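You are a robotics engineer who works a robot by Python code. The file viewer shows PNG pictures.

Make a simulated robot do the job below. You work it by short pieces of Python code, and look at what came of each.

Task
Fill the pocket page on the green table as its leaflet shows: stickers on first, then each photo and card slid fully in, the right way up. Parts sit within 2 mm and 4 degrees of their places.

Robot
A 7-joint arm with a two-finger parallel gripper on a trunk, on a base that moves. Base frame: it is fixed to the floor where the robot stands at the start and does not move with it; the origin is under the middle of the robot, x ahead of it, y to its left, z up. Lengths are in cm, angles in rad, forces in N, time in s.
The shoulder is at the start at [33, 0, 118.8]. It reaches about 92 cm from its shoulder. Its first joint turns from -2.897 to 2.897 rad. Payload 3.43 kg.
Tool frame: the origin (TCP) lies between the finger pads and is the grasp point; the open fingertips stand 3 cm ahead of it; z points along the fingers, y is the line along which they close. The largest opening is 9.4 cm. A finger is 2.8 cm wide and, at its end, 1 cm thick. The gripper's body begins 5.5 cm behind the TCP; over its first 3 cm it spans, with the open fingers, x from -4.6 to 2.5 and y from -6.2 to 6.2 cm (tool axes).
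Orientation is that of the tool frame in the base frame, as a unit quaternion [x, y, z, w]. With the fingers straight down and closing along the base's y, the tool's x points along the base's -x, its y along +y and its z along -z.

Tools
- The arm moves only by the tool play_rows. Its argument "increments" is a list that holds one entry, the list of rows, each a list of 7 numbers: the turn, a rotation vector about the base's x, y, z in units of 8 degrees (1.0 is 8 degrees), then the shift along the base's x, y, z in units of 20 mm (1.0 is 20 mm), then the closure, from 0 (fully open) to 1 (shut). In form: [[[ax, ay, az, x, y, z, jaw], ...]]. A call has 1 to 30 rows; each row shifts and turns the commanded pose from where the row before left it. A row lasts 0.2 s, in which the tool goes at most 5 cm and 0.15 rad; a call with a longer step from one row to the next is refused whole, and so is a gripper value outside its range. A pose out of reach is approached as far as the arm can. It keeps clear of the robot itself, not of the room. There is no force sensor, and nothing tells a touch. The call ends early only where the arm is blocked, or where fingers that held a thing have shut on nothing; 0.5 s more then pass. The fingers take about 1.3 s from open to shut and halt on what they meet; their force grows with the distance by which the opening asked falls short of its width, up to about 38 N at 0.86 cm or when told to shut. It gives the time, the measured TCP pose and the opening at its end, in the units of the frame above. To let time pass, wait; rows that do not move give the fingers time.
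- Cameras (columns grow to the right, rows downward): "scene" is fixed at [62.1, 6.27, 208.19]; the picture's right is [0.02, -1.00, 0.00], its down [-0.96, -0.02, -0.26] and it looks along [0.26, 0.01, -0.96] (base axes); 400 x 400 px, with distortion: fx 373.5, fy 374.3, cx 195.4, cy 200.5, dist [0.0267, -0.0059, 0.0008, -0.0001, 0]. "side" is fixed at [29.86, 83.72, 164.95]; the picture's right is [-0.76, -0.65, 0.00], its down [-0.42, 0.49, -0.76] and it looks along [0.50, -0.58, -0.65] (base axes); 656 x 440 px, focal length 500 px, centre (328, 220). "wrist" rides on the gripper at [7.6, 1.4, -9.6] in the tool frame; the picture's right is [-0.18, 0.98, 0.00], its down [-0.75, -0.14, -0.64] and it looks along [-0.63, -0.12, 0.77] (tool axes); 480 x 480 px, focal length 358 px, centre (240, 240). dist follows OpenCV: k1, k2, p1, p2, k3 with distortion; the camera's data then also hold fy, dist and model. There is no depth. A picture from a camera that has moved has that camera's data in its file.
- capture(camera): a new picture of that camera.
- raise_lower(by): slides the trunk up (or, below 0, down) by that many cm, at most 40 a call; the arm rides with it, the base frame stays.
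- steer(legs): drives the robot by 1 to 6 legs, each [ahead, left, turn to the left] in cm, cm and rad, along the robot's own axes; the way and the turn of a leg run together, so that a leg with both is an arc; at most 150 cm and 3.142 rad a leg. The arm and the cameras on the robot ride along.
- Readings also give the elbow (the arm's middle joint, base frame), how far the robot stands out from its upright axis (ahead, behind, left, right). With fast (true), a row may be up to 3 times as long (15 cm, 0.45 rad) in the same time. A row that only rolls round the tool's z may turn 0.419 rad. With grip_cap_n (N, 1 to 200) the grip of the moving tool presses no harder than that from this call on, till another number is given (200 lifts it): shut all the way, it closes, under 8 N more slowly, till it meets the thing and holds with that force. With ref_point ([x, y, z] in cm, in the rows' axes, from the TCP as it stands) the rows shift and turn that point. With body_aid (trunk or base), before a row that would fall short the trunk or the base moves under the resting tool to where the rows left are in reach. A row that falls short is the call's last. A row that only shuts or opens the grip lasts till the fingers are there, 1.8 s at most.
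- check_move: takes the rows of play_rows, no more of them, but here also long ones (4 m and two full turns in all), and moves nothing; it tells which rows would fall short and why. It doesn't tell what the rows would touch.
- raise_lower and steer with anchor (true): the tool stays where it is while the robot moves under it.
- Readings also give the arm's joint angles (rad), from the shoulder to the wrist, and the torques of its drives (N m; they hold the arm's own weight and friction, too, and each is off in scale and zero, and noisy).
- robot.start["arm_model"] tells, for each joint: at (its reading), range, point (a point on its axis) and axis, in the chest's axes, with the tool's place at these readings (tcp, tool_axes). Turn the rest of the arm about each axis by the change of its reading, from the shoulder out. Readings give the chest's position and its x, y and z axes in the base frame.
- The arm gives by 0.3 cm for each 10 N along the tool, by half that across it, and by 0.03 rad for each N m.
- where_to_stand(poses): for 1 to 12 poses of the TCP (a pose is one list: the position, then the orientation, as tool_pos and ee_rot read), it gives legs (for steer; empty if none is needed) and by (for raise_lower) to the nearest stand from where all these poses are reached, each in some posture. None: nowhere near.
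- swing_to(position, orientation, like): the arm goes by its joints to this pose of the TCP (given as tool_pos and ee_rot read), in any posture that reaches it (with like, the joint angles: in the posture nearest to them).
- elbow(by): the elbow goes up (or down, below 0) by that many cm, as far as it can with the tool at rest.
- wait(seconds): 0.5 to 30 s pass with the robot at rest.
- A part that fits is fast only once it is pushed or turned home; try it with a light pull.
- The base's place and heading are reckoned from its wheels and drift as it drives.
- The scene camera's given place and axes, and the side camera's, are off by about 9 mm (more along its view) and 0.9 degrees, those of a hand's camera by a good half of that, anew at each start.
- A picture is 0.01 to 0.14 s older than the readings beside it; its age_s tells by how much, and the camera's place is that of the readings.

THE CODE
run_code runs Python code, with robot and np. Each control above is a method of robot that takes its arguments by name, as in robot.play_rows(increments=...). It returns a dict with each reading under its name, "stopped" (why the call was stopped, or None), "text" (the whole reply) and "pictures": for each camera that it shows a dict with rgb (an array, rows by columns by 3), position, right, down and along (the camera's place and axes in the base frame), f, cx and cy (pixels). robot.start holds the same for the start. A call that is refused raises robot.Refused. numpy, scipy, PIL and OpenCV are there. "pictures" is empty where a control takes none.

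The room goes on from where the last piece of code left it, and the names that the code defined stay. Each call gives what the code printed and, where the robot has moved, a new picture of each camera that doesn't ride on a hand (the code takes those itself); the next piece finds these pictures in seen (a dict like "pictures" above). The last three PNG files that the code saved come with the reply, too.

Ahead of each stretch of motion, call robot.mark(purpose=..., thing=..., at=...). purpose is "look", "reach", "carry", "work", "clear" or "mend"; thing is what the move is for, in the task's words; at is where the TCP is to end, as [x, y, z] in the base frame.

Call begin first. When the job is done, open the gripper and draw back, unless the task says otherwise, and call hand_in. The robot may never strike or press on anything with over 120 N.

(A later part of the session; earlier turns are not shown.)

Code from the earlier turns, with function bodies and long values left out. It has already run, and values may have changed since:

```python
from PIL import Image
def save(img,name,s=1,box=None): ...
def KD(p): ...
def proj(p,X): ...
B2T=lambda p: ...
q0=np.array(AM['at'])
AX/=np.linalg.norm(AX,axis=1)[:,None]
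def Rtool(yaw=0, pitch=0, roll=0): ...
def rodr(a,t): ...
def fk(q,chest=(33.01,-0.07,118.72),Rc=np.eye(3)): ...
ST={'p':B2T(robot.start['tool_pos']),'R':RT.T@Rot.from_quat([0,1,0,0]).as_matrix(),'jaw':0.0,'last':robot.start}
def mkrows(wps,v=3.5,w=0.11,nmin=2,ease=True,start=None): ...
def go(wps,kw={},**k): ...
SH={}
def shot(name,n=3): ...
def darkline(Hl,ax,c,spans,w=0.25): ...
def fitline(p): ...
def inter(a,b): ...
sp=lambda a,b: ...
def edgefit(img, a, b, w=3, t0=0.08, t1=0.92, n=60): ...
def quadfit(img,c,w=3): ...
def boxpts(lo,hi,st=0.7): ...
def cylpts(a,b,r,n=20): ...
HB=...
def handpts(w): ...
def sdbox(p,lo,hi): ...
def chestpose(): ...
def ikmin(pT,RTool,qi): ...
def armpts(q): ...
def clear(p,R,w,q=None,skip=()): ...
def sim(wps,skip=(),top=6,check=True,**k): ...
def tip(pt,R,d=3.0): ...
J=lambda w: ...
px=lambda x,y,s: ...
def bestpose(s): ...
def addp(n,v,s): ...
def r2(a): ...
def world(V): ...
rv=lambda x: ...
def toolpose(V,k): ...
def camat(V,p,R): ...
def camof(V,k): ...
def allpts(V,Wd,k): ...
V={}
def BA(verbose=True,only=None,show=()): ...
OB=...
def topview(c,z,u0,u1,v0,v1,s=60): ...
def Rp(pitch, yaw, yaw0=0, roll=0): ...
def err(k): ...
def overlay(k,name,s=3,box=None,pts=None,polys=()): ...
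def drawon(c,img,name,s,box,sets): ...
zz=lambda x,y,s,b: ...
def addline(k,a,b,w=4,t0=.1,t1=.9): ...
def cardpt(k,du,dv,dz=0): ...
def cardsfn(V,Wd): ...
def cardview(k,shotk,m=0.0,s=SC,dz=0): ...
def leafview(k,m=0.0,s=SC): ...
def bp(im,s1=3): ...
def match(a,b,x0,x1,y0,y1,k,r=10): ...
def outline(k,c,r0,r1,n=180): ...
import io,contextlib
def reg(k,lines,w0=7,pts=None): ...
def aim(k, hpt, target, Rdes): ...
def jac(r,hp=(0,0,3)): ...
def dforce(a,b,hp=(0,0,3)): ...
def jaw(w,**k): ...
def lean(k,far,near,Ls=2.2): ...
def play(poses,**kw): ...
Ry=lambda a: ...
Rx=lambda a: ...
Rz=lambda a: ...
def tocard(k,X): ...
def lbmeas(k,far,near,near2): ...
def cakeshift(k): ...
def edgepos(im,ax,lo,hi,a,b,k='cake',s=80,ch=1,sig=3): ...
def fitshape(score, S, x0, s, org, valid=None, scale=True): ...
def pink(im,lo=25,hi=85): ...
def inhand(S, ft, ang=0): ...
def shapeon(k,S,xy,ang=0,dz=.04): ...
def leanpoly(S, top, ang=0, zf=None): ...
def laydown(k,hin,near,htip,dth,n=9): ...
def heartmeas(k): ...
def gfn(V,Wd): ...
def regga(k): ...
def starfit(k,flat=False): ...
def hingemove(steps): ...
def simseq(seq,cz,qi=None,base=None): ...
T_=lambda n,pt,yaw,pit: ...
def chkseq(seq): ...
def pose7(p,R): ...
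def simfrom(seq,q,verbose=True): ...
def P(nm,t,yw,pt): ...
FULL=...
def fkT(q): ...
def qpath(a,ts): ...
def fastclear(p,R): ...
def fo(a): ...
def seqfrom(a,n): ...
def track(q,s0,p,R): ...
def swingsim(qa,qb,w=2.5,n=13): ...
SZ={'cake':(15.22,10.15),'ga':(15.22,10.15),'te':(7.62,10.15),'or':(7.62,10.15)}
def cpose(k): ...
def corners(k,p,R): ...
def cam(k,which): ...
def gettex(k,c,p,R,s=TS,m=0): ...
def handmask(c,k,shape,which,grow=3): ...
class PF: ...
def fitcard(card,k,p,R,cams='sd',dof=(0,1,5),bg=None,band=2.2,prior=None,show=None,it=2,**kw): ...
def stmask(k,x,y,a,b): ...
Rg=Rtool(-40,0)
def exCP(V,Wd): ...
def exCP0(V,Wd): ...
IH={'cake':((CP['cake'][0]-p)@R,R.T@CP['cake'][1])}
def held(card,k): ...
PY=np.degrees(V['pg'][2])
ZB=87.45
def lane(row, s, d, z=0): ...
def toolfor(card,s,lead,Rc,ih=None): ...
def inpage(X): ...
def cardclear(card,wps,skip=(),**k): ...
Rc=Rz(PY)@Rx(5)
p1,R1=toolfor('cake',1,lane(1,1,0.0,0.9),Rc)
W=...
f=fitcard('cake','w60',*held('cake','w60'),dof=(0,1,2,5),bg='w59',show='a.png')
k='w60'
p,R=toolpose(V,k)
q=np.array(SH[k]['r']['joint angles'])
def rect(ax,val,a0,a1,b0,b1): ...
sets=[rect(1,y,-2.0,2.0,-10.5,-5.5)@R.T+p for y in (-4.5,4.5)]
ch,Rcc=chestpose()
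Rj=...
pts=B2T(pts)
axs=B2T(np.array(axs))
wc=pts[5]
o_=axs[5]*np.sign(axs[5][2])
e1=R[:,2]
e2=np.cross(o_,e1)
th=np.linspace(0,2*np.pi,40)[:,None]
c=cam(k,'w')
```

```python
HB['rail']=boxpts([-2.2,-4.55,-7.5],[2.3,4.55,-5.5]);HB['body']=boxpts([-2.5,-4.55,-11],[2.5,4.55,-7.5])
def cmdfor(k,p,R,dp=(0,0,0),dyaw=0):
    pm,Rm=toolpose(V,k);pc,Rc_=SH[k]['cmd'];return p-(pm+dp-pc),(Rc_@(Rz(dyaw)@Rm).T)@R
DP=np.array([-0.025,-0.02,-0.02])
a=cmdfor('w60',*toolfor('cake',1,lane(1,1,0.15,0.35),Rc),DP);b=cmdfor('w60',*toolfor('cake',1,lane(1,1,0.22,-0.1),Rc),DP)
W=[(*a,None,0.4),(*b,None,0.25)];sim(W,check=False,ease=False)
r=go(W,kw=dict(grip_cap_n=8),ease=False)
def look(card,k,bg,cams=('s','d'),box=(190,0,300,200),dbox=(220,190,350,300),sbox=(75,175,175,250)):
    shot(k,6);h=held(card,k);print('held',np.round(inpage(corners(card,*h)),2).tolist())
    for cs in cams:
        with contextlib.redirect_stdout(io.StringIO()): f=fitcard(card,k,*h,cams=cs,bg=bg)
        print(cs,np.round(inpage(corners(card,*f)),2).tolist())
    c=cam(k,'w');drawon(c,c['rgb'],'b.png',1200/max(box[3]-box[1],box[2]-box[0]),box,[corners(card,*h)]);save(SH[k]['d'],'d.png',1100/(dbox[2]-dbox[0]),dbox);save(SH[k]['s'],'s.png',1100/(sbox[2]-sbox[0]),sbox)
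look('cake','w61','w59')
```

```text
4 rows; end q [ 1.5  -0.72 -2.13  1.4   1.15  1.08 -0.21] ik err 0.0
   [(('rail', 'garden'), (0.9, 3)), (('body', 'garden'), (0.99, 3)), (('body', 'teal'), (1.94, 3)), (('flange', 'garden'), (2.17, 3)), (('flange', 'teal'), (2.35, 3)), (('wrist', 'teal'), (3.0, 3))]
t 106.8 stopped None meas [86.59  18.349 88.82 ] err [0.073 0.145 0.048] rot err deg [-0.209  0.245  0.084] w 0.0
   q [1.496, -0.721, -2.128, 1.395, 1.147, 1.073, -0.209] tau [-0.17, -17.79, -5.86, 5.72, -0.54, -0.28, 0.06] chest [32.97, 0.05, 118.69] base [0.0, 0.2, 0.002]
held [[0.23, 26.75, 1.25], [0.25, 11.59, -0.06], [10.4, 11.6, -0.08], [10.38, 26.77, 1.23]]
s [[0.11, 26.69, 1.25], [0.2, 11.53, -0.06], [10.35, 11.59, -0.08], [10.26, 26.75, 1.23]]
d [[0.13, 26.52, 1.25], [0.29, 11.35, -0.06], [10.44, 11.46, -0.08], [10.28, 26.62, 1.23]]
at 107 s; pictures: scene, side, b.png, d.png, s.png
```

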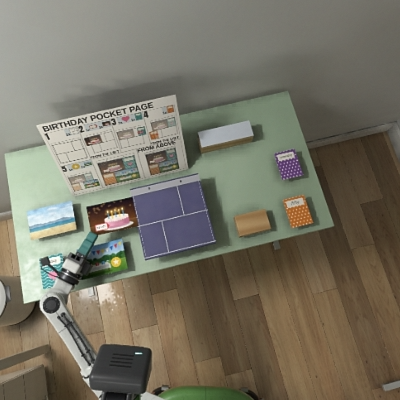

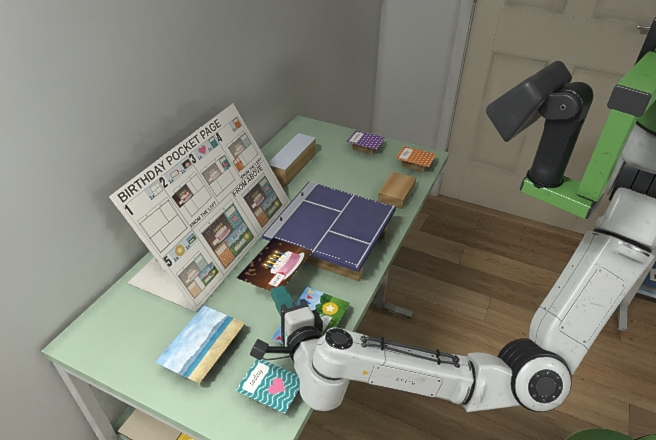

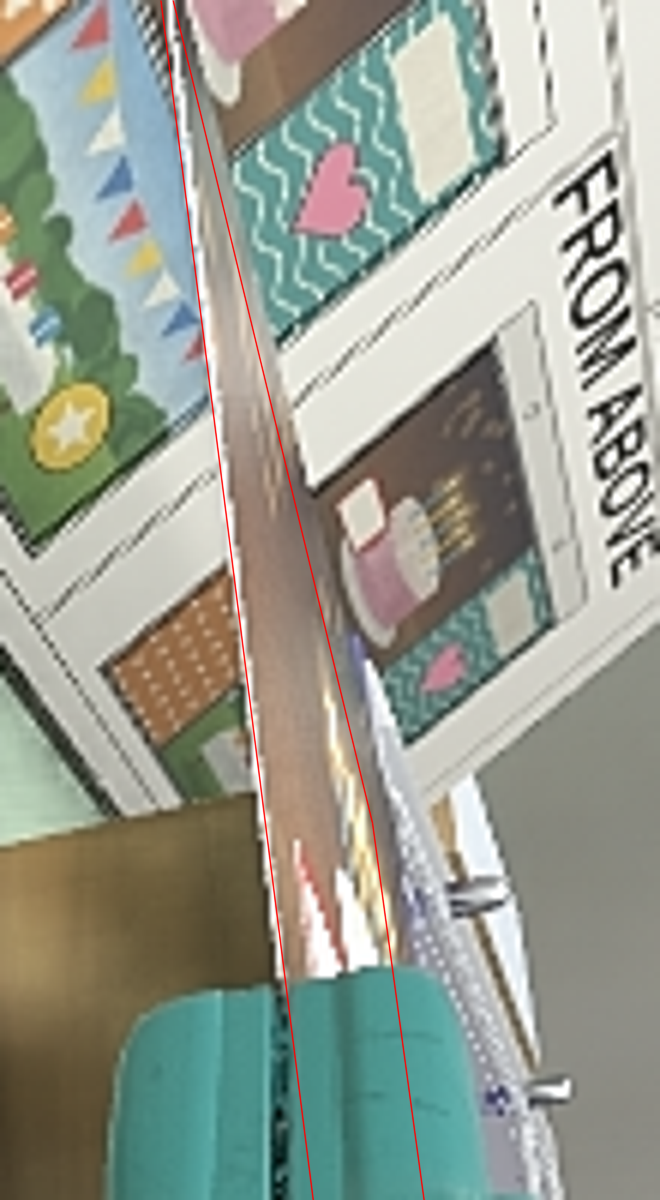

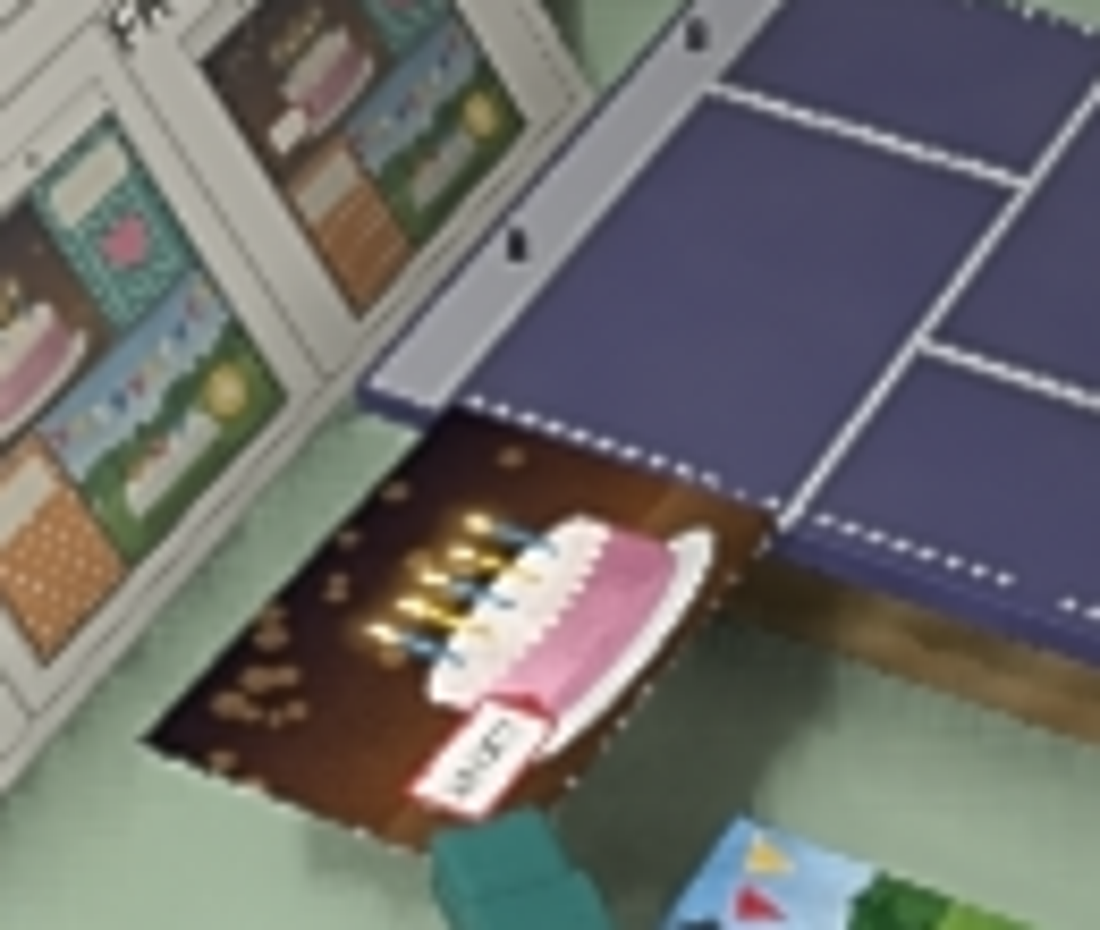

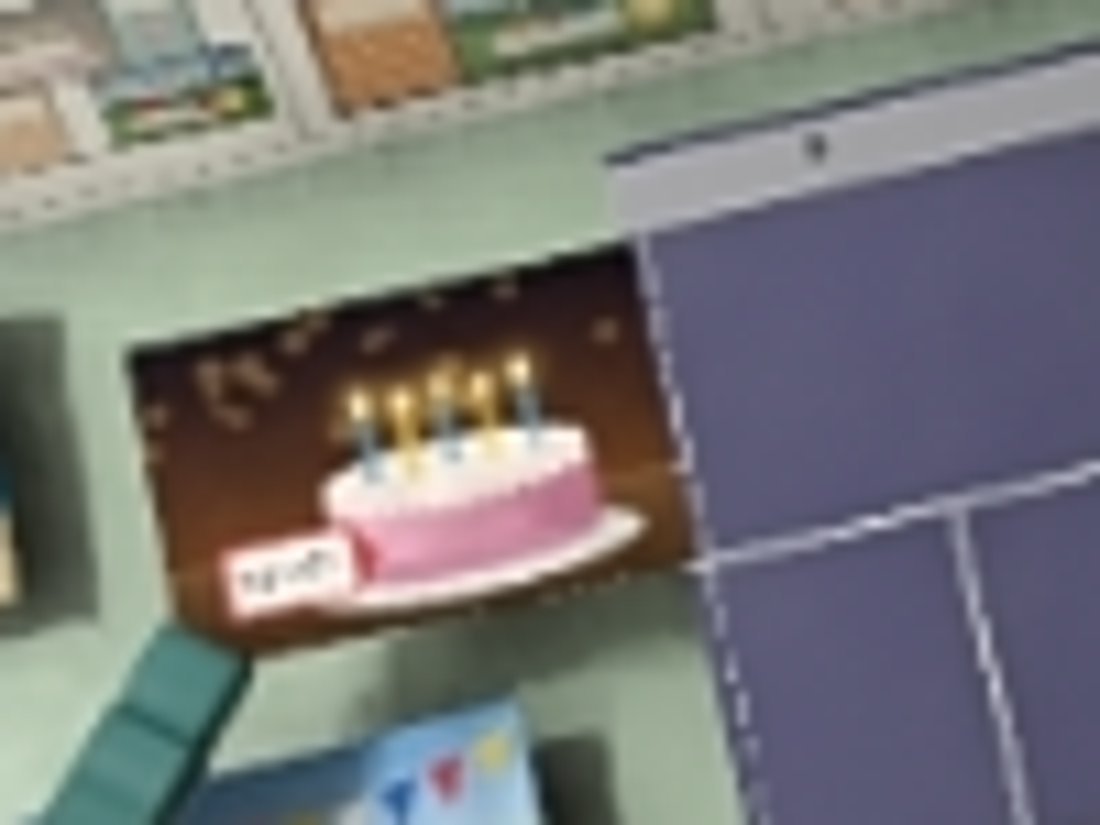

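```python
k='w61';c=cam(k,'w');h=held('cake',k);C=corners('cake',*h)
save(c['rgb'],'a.png',14,(225,95,295,180))
for kk in ('w58','w60','w61'):
    c=cam(kk,'w');C=corners('cake',*held('cake',kk));p,R=toolpose(V,kk)
    uv=proj(c,C)
    out=[]
    for (i,j,t0,t1,w) in ((0,3,.25,.55,2),(0,3,.55,.8,2),(3,2,.3,.42,4),(3,2,.5,.6,4)):
        l=edgefit(c['rgb'],uv[i],uv[j],w,t0,t1);m=uv[i]+(uv[j]-uv[i])*(t0+t1)/2;out.append(round(-(m@l[:2]+l[2])*np.sign(l[0]),2))
    print(kk,out)
for dof in ((0,1,2,5),range(6)):
    for kk in ('w60','w61'):
        f=fitcard('cake',kk,*held('cake',kk),dof=dof,bg='w59');print(np.round(inpage(corners('cake',*f)),2).tolist())
o=world(V);c=cam('w61','w')
def pp(u,v,z): return np.r_[V['pg'][:2]+r2(V['pg'][2])@[u,v],ZB+z]
drawon(c,c['rgb'],'b.png',14,(225,95,295,180),[np.array([pp(13.04,11.8,0),pp(13.04,-11.8,0),pp(0,-11.8,0),pp(0,11.8,0)]),np.array([pp(10.46,11.8,0),pp(10.46,11.8,.24),pp(10.46,-11.8,.24),pp(10.46,-11.8,0)])])
```

```text
w58 [np.float64(-1.14), np.float64(-0.23), np.float64(-1.22), np.float64(0.27)]
w60 [np.float64(-0.64), np.float64(-0.78), np.float64(2.18), np.float64(-0.51)]
w61 [np.float64(-0.74), np.float64(0.39), np.float64(2.61), np.float64(2.85)]
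cake w60 sd p [93.321 10.058 88.997] rot [4.864 0.148 0.336] sd [0.002 0.003 0.004 0.004] blur [0.387 0.218 0.417 0.313] rms 4.6
[[0.29, 27.01, 2.2], [0.31, 11.84, 0.91], [10.46, 11.86, 0.89], [10.44, 27.03, 2.18]]
cake w61 sd p [93.137  9.74  88.195] rot [4.956 0.148 0.739] sd [0.003 0.003 0.004 0.004] blur [0.411 0.281 0.404 0.301] rms 4.5
[[0.05, 26.65, 1.41], [0.18, 11.49, 0.1], [10.33, 11.58, 0.08], [10.2, 26.74, 1.39]]
cake w60 sd p [93.317 10.054 89.008] rot [5.56  0.398 0.626] sd [0.002 0.003 0.004 0.006 0.008 0.005] blur [0.388 0.219 0.412 0.324] rms 4.4
[[0.25, 26.97, 2.33], [0.35, 11.82, 0.85], [10.5, 11.89, 0.79], [10.4, 27.04, 2.26]]
cake w61 sd p [93.139  9.744 88.196] rot [4.453 0.277 0.474] sd [0.003 0.003 0.004 0.007 0.008 0.005] blur [0.411 0.281 0.391 0.288] rms 4.4
[[0.09, 26.69, 1.36], [0.15, 11.51, 0.18], [10.3, 11.56, 0.13], [10.24, 26.73, 1.31]]
at 107 s; pictures: a.png, b.png
```

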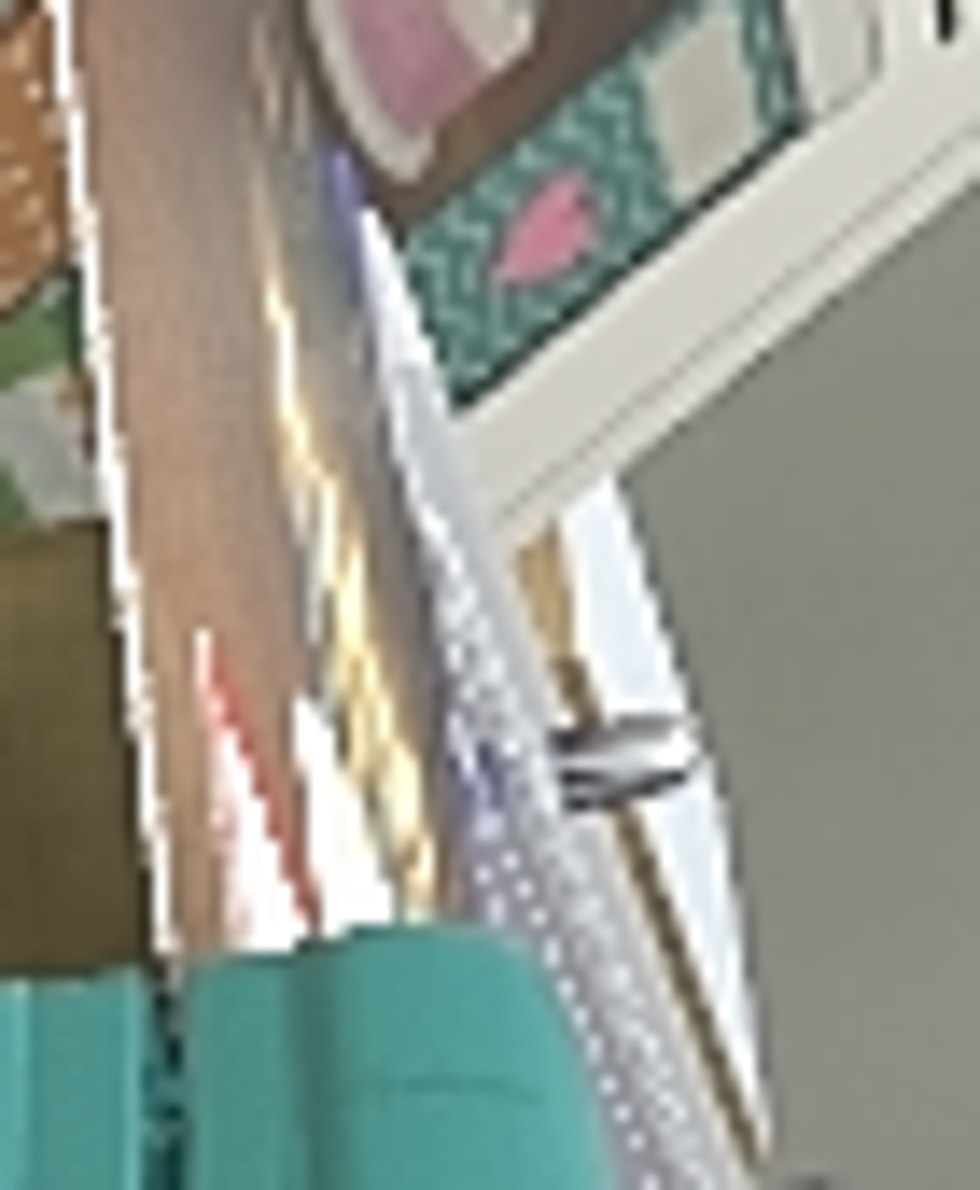

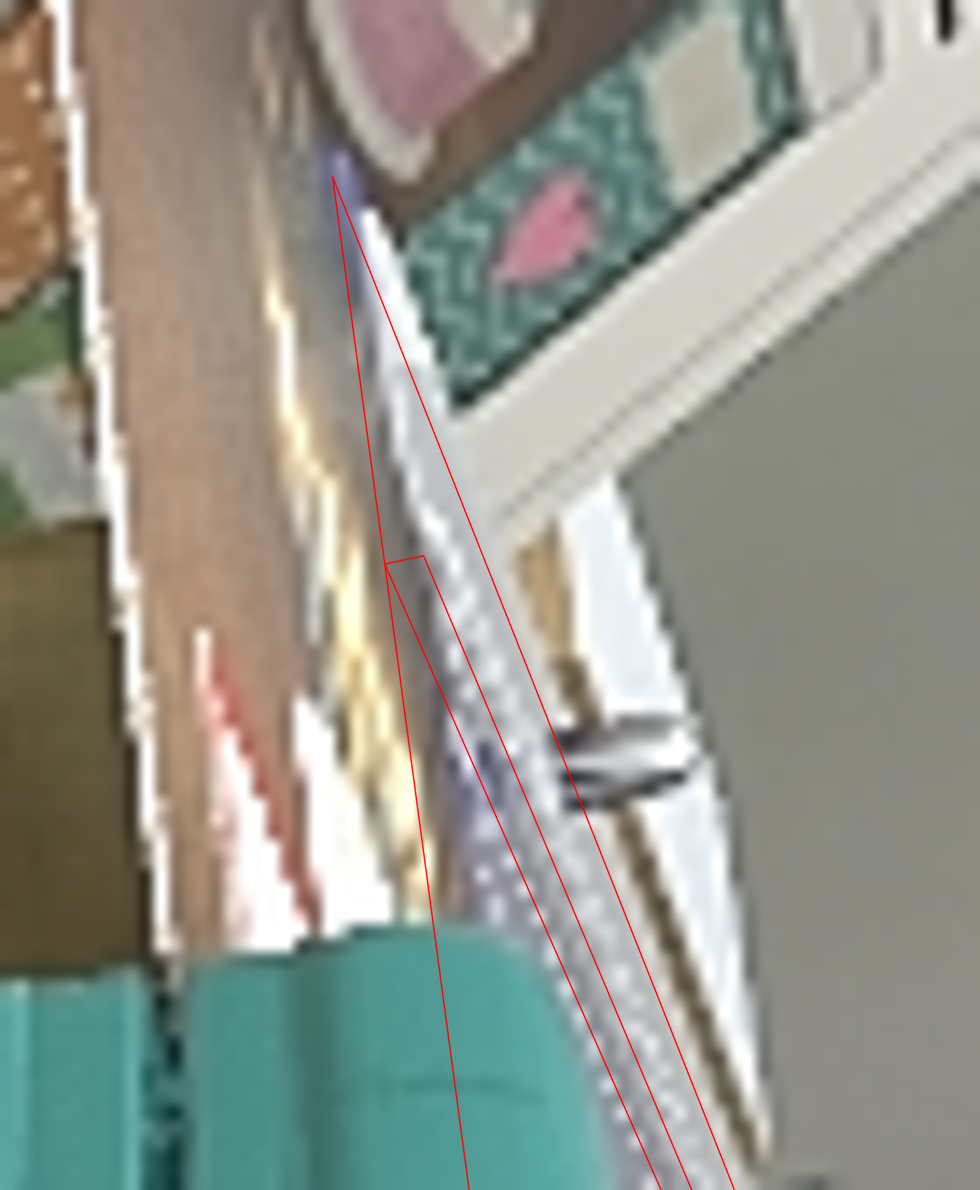

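```python
IN=Rz(PY)[:,1]
r=go([(ST['p']-1.3*IN,ST['R'],None,0.35)],ease=False)
look('cake','w62','w59');print(dforce('w61','w62'))
```

```text
t 108.0 stopped None meas [86.432 16.889 88.76 ] err [-0.09  -0.014 -0.012] rot err deg [0.074 0.162 0.125] w 0.0
   q [1.477, -0.703, -2.096, 1.447, 1.169, 1.044, -0.234] tau [0.21, -16.88, -5.95, 5.25, -0.62, -0.13, -0.04] chest [32.96, 0.05, 118.69] base [0.0, 0.2, 0.002]
held [[0.12, 25.41, 1.21], [0.15, 10.25, -0.17], [10.3, 10.27, -0.19], [10.27, 25.43, 1.2]]
s [[0.12, 25.43, 1.21], [0.25, 10.27, -0.17], [10.4, 10.36, -0.19], [10.27, 25.52, 1.2]]
d [[0.19, 25.15, 1.21], [0.37, 9.99, -0.17], [10.52, 10.11, -0.19], [10.34, 25.27, 1.2]]
[0.325 0.52  0.254]
at 108 s; pictures: scene, side, b.png, d.png, s.png
```

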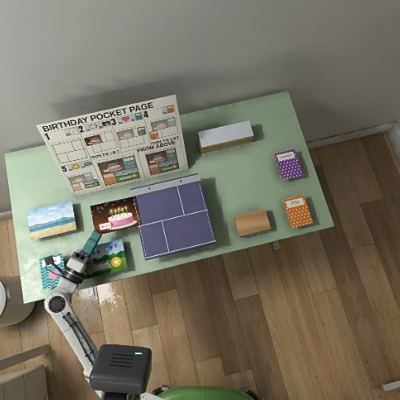

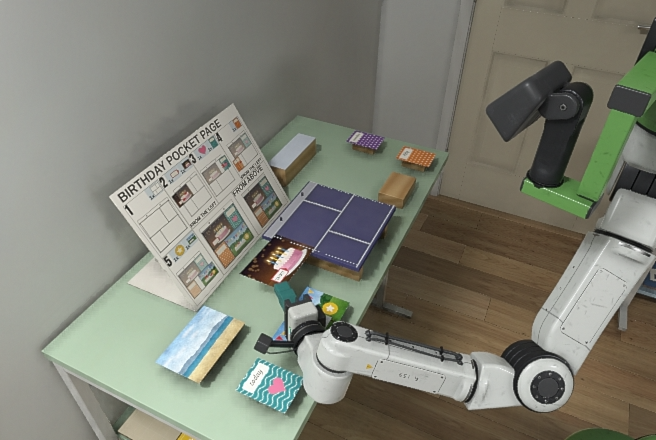

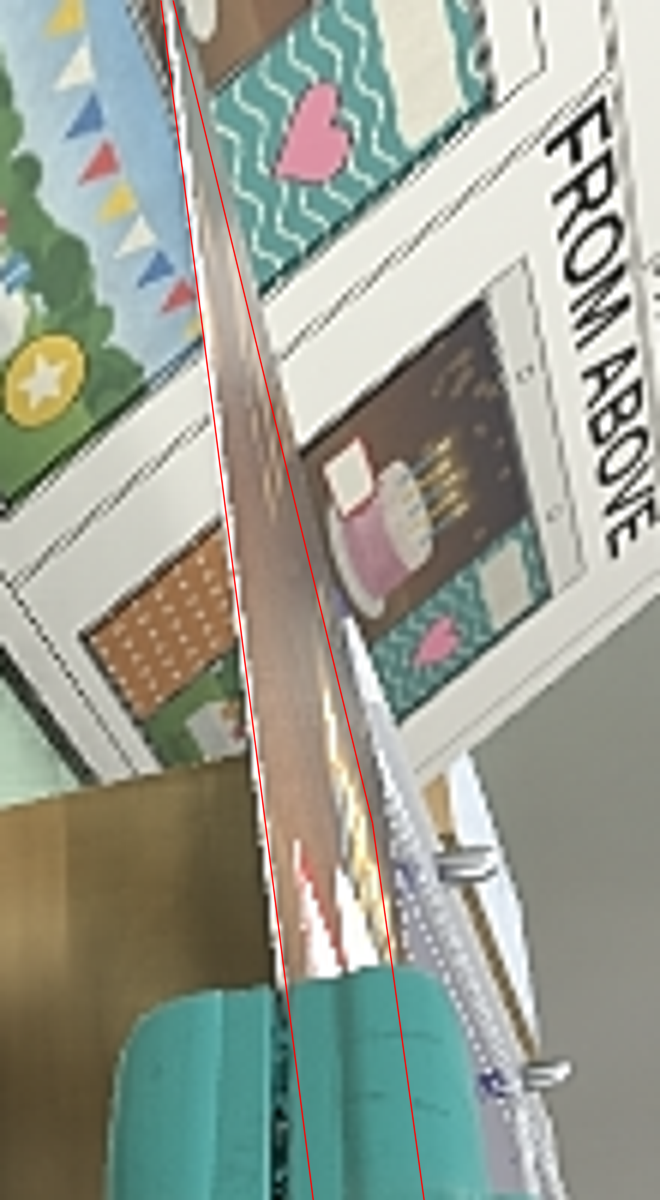

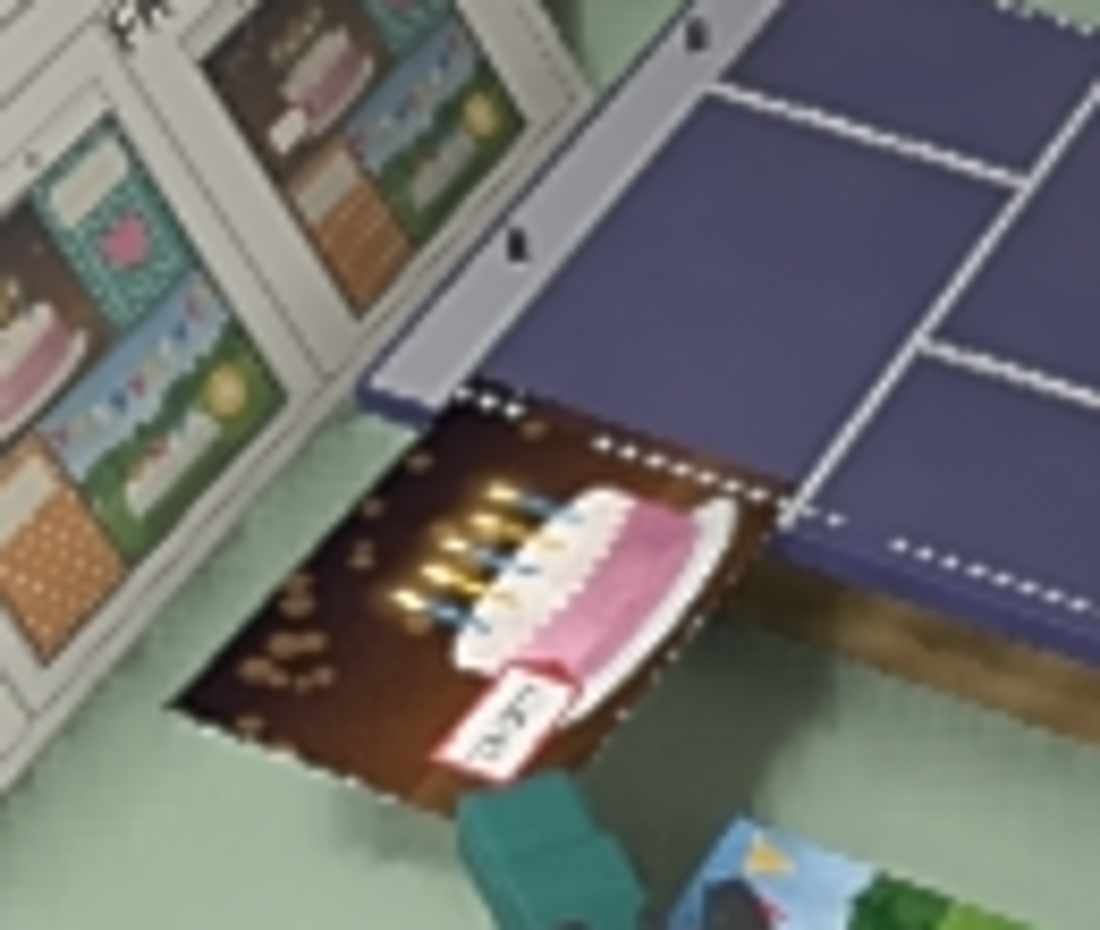

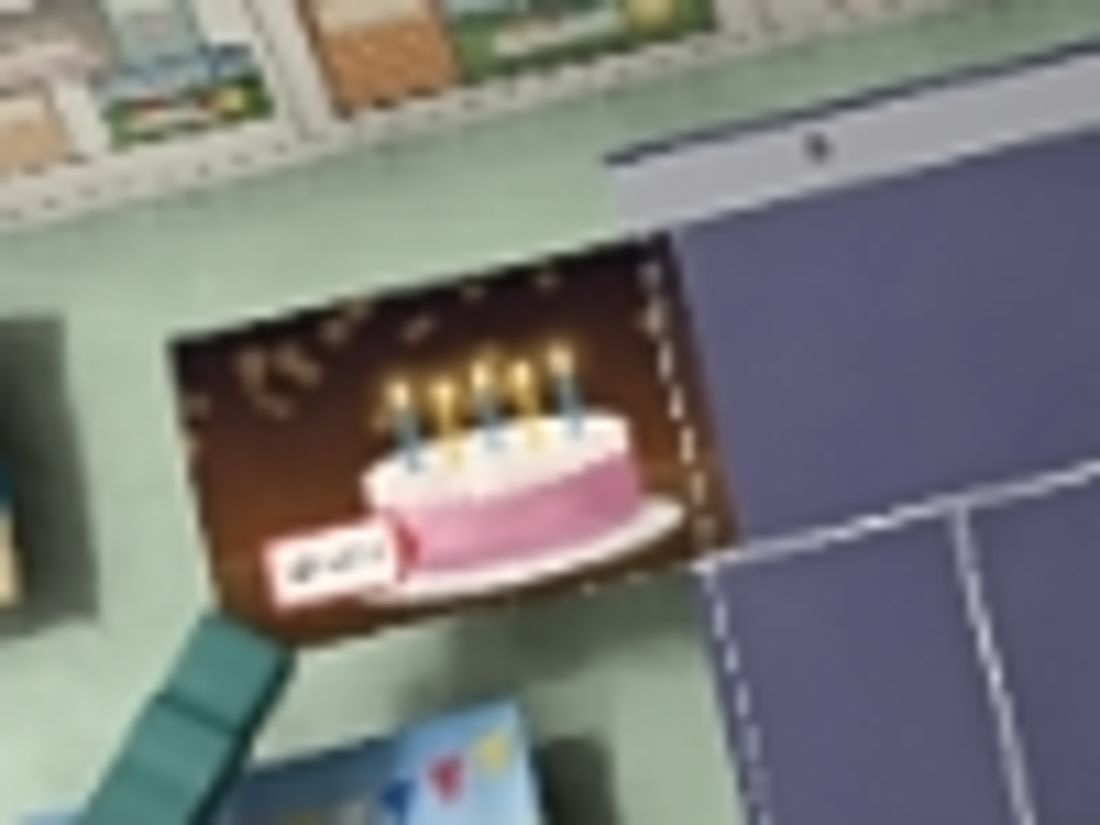

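```python
def flatpose(card,row,s,L,pitch,zg,du=0,gz=2.4):
    p,R=toolfor(card,s,lane(row,s,L)+[du,0,0],Rz(PY));g=p+R[:,2]*gz;g[2]=zg
    R2=Rtool(np.degrees(np.arctan2(R[1,2],R[0,2])),pitch);return g-R2[:,2]*gz,R2
a=cmdfor('w62',*flatpose('cake',1,1,2.2,8,87.72));b=cmdfor('w62',*flatpose('cake',1,1,8.5,8,87.70))
print(a[0],b[0],ST['p'])
W=[(*a,None,0.4),(*b,None,1.0)];sim(W,check=False,w=0.04)
r=go(W,w=0.04,kw=dict(grip_cap_n=6))
look('cake','w63','w59');print(dforce('w62','w63'))
flat=lambda card,row,s,L,z=0.12:(lane(row,s,L-SZ[card][0]/2,z),Rz(PY))
f=fitcard('cake','w63',*flat('cake',1,1,8.5),dof=(0,1,2,5),band=-1.5);print(np.round(inpage(corners('cake',*f)),2).tolist())
```

```text
[86.642 16.316 88.085] [86.668 10.016 88.065] [86.522 16.904 88.772]
11 rows; end q [ 1.41 -0.64 -1.93  1.68  1.37  0.91 -0.5 ] ik err 0.0
   [(('rail', 'garden'), (0.74, 2)), (('body', 'garden'), (0.93, 1)), (('flange', 'garden'), (2.03, 1)), (('flange', 'teal'), (2.78, 0)), (('body', 'teal'), (2.91, 0)), (('flo', 'garden'), (3.01, 9))]
t 110.6 stopped None meas [86.308 10.674 88.54 ] err [-0.36   0.658  0.475] rot err deg [ 0.134 -0.161  0.491] w 0.04
   q [1.405, -0.634, -1.941, 1.682, 1.382, 0.927, -0.499] tau [5.49, -11.43, -2.77, 7.43, -1.0, -0.09, -0.1] chest [33.03, 0.02, 118.8] base [-0.01, 0.21, 0.002]
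held [[-0.02, 19.18, 0.82], [0.02, 4.02, -0.52], [10.12, 4.13, -1.54], [10.08, 19.29, -0.2]]
s [[0.18, 19.27, 0.82], [2.14, 4.24, -0.52], [12.14, 5.63, -1.54], [10.18, 20.67, -0.2]]
d [[0.45, 18.56, 0.82], [2.34, 3.51, -0.52], [12.35, 4.86, -1.54], [10.46, 19.9, -0.2]]
[-9.447  7.624  2.484]
cake w63 sd p [93.999  3.019 87.776] rot [0.    0.    7.527] sd [0.004 0.005 0.007 0.01 ] blur [0.339 0.093 0.318 0.049] rms 7.7
[[0.03, 19.3, 0.33], [1.96, 4.2, 0.33], [12.03, 5.49, 0.33], [10.09, 20.59, 0.33]]
at 111 s; pictures: scene, side, b.png, d.png, s.png
```

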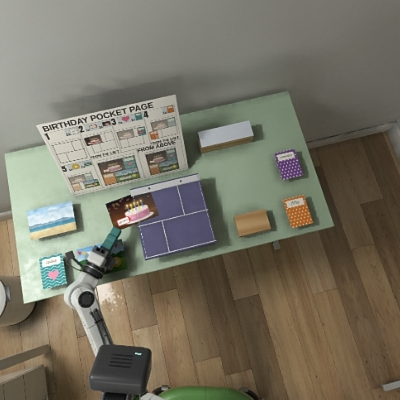

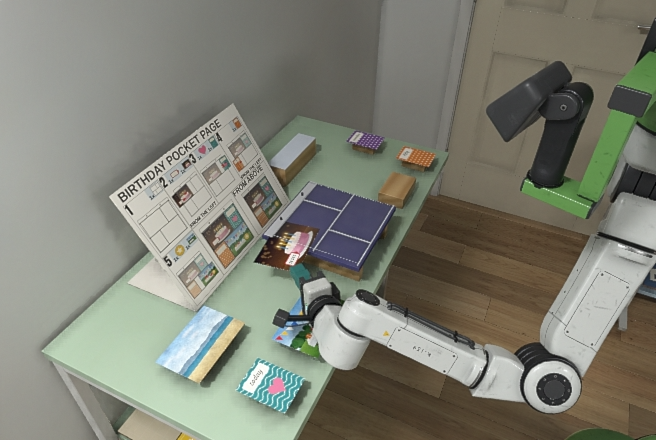

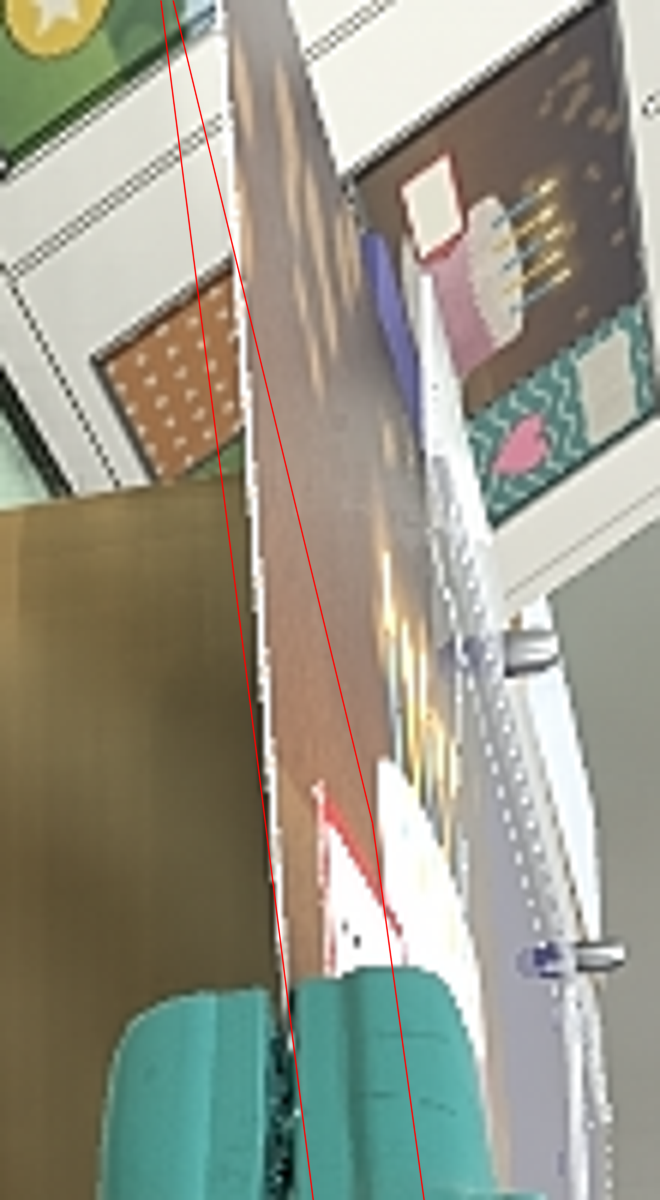

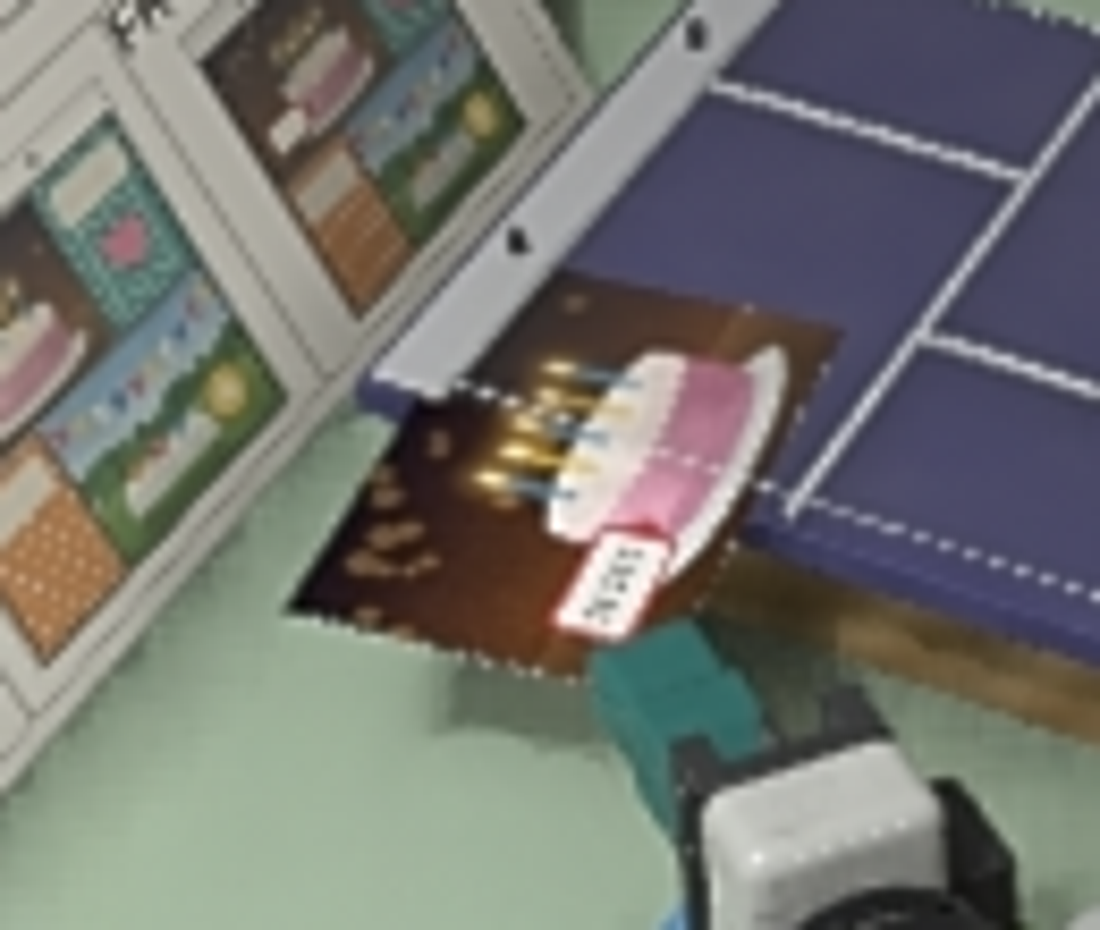

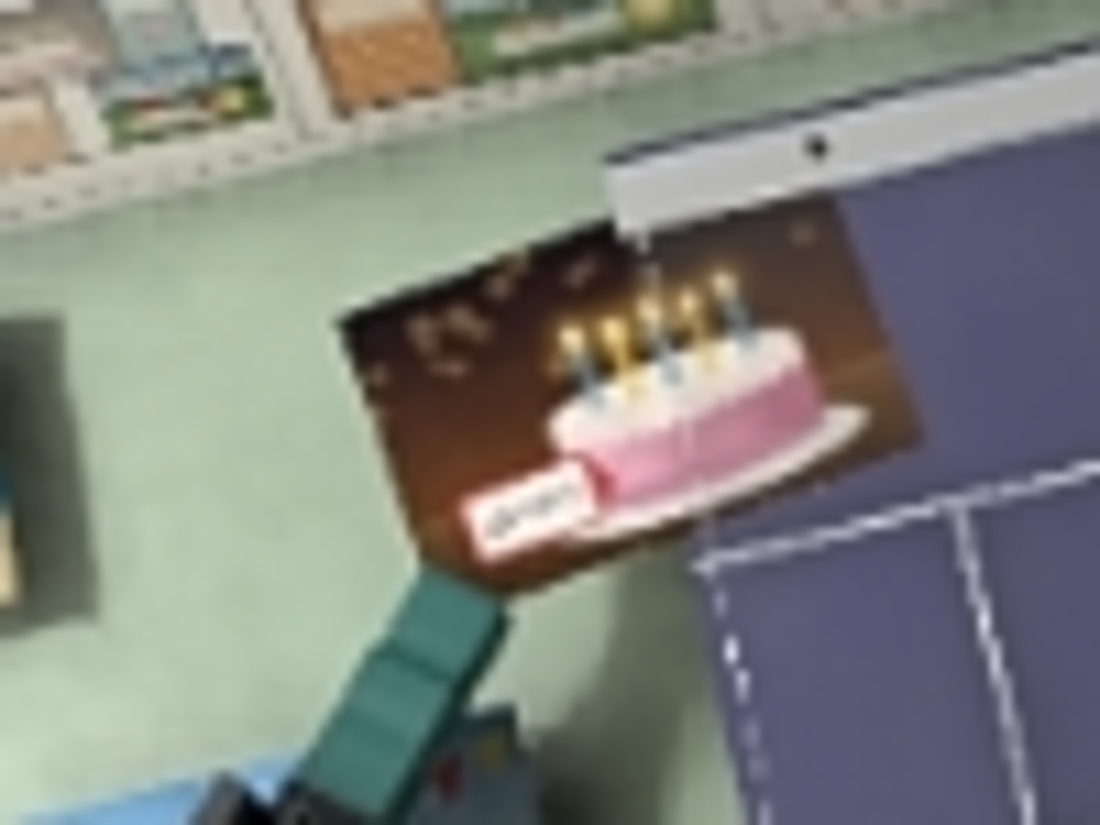

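```python
save(SH['w63']['w'],'a.png',11,(225,20,315,130))
save(SH['w63']['w'],'b.png',2.4)
def pair(ks,which,box,s,name,g=1.3,cols=2):
    T=[np.array(Image.fromarray(np.clip(SH[k][which]['rgb']*g,0,255).astype(np.uint8)).crop(box).resize((int((box[2]-box[0])*s),int((box[3]-box[1])*s)),Image.BICUBIC)) for k in ks]
    save(np.vstack([np.hstack(T[i:i+cols]) for i in range(0,len(T),cols)]),name)
pair(['w59','w61','w62','w63'],'d',(250,175,405,285),5,'c.png')
```

```text
at 111 s; pictures: a.png, b.png, c.png
```

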